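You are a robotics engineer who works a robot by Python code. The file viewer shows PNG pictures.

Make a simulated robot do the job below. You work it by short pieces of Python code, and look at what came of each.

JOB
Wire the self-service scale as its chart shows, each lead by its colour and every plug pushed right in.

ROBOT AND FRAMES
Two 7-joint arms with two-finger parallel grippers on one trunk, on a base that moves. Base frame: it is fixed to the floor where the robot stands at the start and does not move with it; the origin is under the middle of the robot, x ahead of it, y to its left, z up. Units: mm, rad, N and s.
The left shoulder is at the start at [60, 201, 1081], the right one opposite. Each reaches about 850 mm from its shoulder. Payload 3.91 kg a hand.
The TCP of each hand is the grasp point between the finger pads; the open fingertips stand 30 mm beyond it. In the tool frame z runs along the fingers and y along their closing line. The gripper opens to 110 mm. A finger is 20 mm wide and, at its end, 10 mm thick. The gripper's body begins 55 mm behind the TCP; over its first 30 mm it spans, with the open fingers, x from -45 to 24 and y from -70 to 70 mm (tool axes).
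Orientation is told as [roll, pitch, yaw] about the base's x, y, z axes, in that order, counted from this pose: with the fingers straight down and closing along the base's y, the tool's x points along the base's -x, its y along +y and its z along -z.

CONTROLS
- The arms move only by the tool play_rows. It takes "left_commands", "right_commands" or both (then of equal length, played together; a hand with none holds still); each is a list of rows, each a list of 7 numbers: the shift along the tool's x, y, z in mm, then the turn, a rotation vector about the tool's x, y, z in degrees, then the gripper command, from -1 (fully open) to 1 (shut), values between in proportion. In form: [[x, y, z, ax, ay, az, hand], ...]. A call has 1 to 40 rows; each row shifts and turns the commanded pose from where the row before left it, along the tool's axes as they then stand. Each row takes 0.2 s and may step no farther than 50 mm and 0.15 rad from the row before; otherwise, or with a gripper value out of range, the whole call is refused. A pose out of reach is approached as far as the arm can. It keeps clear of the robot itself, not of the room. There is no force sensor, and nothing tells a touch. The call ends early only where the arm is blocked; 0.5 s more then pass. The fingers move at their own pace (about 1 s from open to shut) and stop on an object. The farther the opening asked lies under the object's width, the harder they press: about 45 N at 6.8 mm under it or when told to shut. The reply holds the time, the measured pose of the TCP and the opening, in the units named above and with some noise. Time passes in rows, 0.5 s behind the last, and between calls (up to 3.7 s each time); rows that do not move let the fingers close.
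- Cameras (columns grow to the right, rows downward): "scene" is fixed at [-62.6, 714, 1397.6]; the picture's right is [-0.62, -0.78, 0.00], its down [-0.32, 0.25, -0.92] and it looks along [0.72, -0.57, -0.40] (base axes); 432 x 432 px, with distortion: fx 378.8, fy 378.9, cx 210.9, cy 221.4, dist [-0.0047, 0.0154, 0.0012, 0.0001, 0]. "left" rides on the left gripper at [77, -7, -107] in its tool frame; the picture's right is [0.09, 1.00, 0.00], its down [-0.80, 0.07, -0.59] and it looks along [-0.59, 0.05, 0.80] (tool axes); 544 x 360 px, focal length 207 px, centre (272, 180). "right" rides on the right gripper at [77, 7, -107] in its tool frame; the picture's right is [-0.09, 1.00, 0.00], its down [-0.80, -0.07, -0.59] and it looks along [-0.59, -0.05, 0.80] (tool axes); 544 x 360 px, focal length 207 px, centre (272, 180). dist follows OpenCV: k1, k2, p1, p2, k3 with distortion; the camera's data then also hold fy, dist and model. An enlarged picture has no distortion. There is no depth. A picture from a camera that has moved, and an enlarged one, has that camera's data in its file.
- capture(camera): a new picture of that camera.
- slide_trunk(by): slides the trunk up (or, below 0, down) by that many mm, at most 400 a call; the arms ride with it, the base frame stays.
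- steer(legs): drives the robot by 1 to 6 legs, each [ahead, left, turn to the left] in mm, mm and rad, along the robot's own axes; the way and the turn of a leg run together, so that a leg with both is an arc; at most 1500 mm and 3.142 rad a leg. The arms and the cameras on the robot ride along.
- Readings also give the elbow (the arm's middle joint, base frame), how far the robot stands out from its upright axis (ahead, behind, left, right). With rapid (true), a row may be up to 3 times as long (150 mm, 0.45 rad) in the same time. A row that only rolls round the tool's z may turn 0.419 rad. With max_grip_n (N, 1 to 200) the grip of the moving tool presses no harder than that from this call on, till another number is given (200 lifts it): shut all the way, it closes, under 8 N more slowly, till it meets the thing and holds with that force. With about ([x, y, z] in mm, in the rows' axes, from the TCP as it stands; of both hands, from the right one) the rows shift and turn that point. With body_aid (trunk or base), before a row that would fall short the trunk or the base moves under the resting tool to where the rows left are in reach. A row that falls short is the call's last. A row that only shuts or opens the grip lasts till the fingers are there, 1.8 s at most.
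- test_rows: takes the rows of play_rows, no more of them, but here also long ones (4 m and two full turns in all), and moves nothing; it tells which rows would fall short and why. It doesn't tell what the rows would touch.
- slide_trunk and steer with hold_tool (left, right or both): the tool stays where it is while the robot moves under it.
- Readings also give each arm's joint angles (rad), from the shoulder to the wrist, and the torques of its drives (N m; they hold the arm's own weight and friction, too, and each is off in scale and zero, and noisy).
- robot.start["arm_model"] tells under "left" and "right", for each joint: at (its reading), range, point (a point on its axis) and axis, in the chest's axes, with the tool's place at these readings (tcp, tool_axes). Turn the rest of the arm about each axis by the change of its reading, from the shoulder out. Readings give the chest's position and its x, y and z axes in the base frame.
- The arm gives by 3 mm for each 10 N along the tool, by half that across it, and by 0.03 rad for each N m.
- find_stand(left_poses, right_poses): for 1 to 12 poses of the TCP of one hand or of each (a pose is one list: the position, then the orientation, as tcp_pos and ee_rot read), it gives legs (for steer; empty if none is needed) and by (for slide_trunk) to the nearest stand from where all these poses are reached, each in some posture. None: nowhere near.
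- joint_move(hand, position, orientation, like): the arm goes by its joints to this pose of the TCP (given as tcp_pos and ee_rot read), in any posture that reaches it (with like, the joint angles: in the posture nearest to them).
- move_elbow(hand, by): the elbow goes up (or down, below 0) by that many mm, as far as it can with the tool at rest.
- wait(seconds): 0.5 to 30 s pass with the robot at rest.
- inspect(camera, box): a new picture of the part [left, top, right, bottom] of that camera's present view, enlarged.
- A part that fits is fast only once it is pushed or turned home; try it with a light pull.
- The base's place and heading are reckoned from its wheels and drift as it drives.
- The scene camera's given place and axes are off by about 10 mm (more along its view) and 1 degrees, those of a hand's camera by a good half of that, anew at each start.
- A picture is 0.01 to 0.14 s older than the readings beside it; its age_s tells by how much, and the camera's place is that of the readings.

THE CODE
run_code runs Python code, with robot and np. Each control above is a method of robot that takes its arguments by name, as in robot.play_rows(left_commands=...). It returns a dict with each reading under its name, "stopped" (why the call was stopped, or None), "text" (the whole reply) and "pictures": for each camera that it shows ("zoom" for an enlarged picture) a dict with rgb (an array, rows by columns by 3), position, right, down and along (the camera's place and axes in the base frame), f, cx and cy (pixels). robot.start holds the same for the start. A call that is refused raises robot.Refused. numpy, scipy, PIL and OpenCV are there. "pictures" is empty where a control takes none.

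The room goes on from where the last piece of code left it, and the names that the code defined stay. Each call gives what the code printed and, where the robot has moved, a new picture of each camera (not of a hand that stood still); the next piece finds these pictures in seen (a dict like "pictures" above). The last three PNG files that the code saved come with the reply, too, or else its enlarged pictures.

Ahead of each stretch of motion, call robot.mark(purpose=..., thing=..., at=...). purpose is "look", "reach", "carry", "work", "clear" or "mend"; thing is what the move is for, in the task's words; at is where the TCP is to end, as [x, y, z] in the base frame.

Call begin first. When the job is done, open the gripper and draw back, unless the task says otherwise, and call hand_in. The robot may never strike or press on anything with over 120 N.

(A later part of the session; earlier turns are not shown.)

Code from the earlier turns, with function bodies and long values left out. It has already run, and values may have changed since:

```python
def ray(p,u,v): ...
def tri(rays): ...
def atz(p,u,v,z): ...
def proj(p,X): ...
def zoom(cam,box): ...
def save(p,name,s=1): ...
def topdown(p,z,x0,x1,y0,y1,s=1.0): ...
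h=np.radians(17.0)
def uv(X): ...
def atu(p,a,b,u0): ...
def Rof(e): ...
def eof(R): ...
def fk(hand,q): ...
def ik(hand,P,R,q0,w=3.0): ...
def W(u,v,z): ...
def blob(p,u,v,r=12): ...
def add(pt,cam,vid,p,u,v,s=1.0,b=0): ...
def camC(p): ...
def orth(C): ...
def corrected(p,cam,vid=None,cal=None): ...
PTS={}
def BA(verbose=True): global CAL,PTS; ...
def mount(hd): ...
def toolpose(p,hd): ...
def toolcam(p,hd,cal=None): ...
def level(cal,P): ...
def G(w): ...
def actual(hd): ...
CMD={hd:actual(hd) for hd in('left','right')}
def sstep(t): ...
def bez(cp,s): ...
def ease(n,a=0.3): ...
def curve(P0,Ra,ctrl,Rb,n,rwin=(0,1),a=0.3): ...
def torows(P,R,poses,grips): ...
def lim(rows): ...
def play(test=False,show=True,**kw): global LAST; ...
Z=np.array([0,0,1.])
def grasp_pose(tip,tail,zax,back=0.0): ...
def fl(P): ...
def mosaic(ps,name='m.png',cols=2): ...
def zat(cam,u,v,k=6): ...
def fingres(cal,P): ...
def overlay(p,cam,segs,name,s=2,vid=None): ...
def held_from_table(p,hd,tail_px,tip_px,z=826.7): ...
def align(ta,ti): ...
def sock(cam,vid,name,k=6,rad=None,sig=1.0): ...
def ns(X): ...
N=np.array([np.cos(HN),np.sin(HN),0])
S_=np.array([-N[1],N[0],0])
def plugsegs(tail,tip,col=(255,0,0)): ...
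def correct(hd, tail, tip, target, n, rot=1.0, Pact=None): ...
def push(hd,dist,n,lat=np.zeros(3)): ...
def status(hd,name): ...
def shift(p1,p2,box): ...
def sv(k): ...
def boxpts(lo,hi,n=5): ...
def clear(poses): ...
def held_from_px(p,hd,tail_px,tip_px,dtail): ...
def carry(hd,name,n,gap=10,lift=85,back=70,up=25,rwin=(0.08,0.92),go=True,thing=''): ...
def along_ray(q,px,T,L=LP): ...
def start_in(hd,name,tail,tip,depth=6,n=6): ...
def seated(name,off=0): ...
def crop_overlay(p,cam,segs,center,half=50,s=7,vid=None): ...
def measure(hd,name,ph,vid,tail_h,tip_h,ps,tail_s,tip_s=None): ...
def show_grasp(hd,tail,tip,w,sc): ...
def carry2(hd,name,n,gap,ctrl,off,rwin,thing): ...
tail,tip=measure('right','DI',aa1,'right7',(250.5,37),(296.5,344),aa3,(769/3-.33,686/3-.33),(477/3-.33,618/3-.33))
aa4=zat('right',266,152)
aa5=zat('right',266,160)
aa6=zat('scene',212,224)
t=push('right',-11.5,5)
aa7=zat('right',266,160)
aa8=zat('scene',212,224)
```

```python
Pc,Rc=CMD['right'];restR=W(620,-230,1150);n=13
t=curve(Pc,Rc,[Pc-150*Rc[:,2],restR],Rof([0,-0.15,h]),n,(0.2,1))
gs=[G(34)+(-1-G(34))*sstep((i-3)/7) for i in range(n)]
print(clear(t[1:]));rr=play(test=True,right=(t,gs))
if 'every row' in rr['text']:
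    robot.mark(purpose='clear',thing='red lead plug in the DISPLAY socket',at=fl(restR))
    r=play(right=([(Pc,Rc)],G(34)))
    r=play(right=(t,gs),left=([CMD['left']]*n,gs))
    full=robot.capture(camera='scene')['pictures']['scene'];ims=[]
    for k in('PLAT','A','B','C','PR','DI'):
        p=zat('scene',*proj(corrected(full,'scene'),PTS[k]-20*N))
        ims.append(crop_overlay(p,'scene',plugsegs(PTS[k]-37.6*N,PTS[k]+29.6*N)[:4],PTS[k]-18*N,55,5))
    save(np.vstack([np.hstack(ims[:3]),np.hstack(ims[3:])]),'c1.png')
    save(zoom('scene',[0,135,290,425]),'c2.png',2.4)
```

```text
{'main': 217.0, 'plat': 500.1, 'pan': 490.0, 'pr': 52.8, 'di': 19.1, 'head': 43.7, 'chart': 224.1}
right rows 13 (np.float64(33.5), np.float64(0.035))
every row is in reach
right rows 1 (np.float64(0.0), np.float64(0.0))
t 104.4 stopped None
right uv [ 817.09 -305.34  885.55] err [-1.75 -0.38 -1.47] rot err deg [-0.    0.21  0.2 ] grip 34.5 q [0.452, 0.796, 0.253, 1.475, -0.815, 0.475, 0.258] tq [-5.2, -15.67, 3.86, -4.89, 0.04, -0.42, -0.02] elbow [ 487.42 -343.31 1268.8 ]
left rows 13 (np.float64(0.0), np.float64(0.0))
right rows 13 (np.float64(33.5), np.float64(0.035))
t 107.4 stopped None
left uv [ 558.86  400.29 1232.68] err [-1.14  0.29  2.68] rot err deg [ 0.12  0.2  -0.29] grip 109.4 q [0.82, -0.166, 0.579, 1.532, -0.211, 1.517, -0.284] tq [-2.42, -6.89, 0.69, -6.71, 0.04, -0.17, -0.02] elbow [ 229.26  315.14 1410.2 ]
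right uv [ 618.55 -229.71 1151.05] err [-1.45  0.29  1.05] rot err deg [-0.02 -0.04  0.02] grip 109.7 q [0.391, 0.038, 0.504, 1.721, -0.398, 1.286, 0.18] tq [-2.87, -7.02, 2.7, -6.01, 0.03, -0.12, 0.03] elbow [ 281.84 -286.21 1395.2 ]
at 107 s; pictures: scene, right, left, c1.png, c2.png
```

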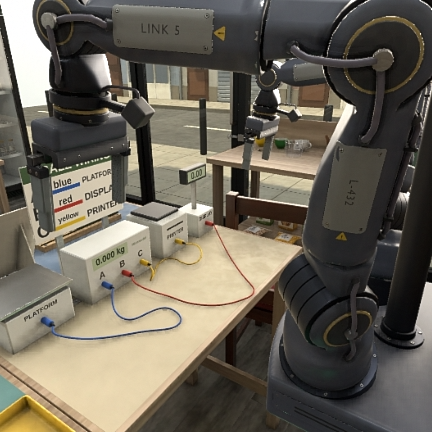

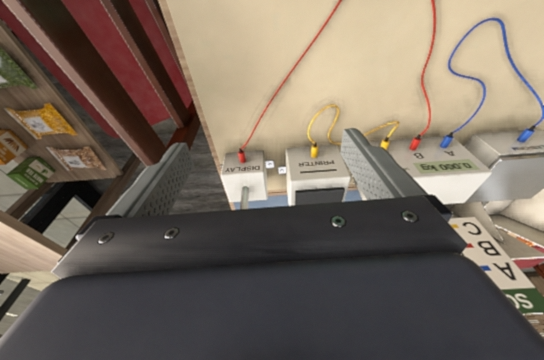

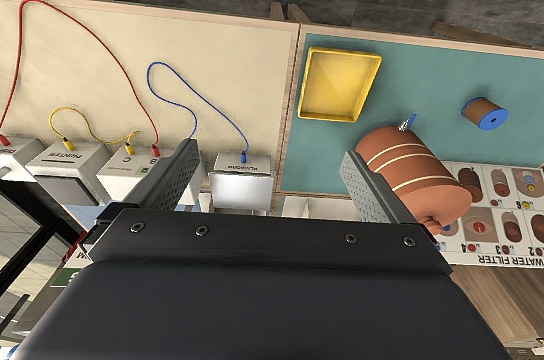

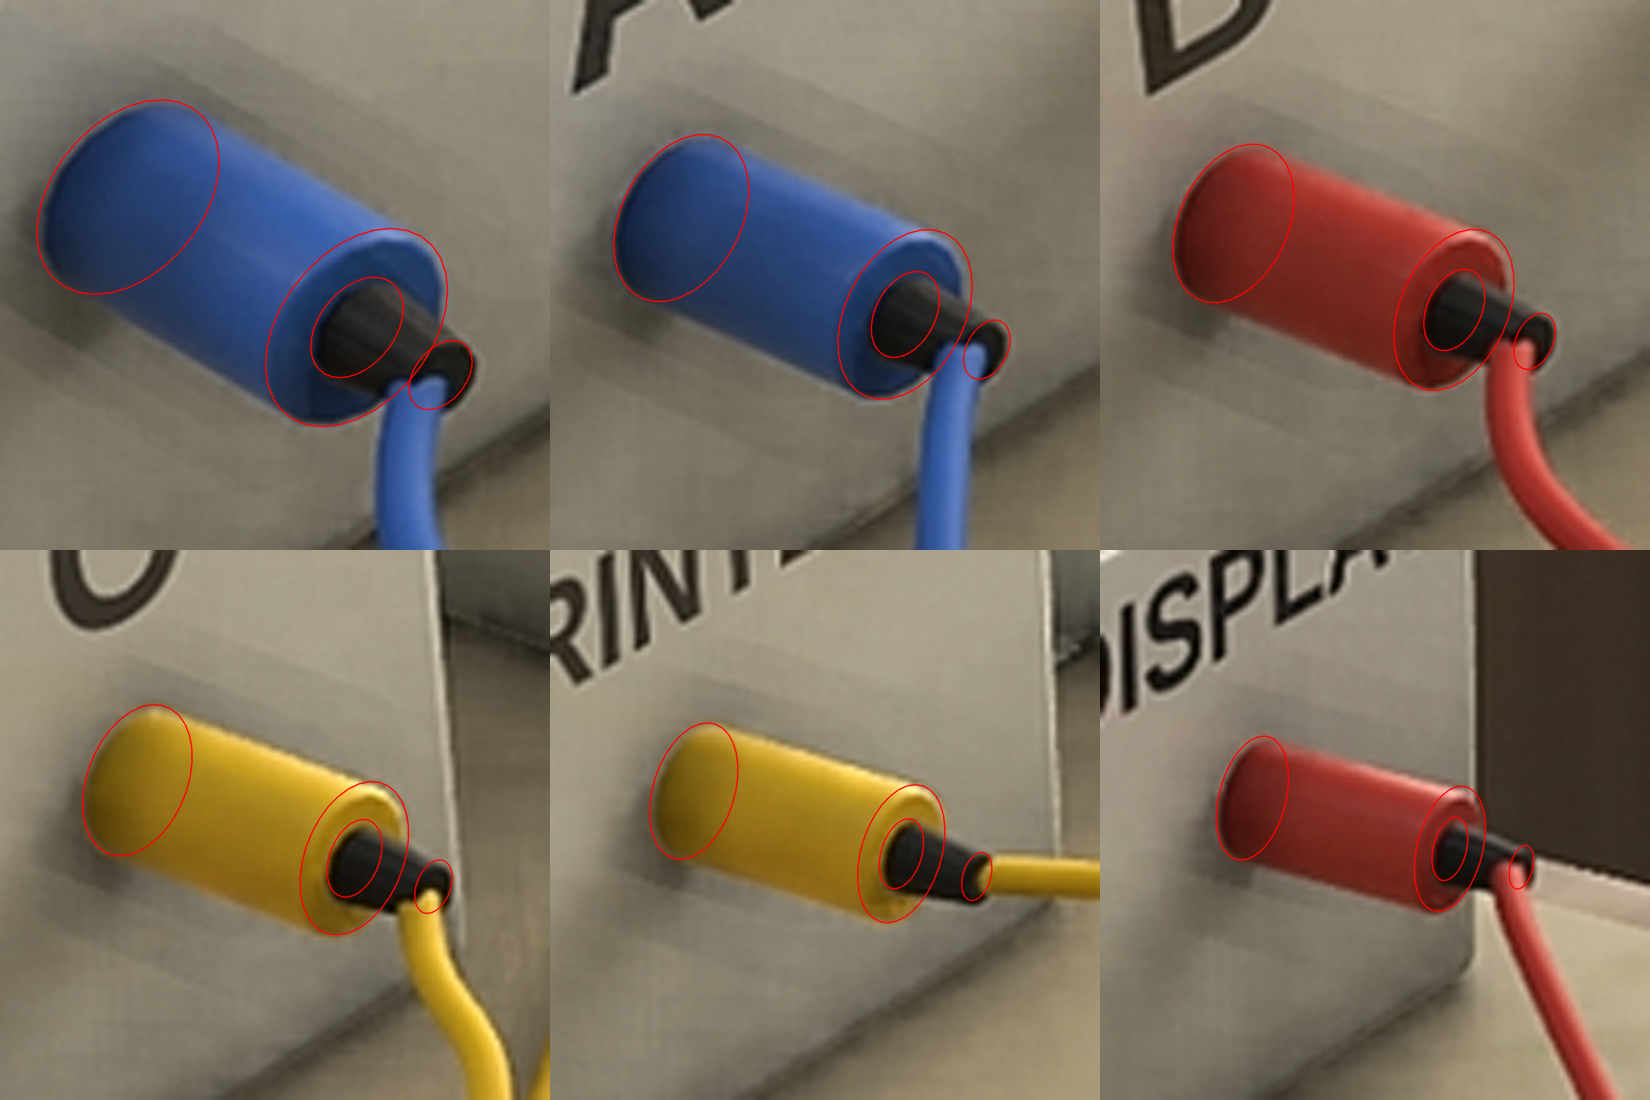

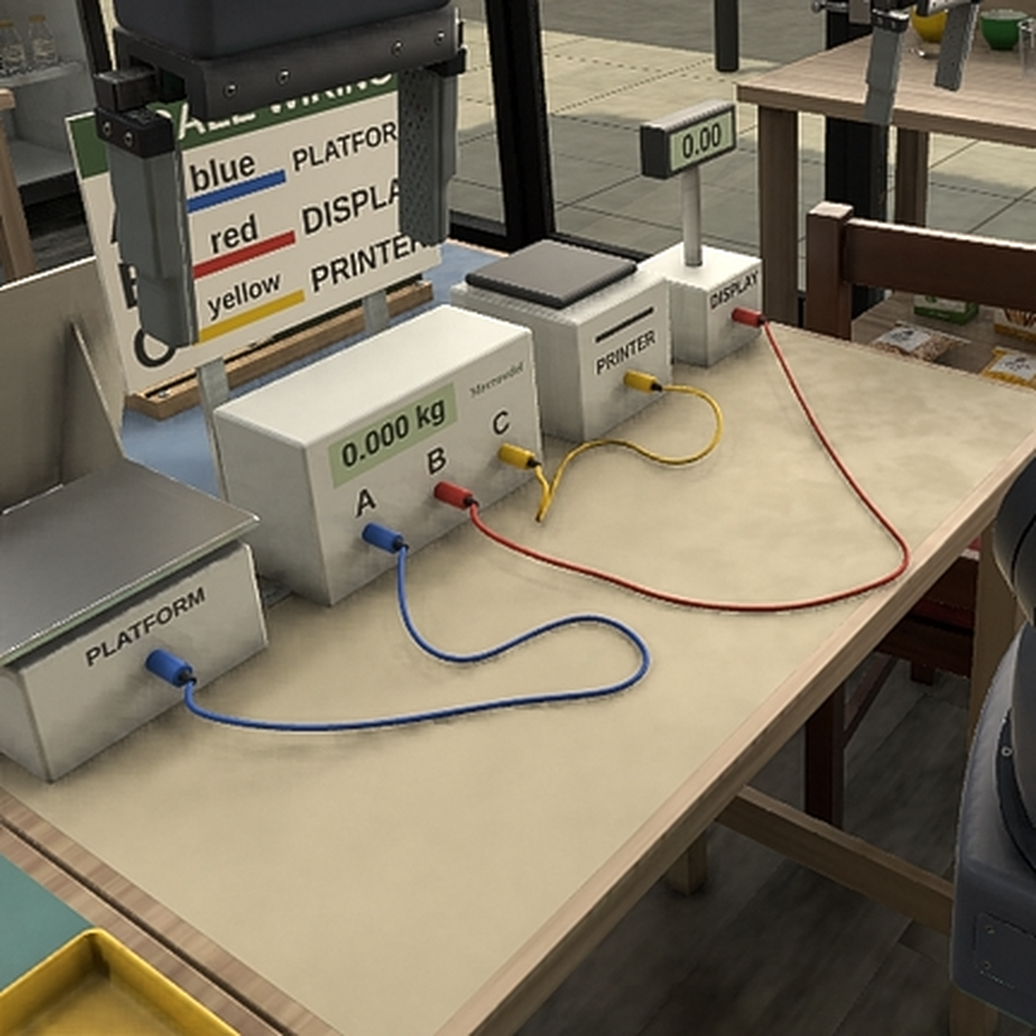

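Request:
hand_in()

```text
Handed in.
```

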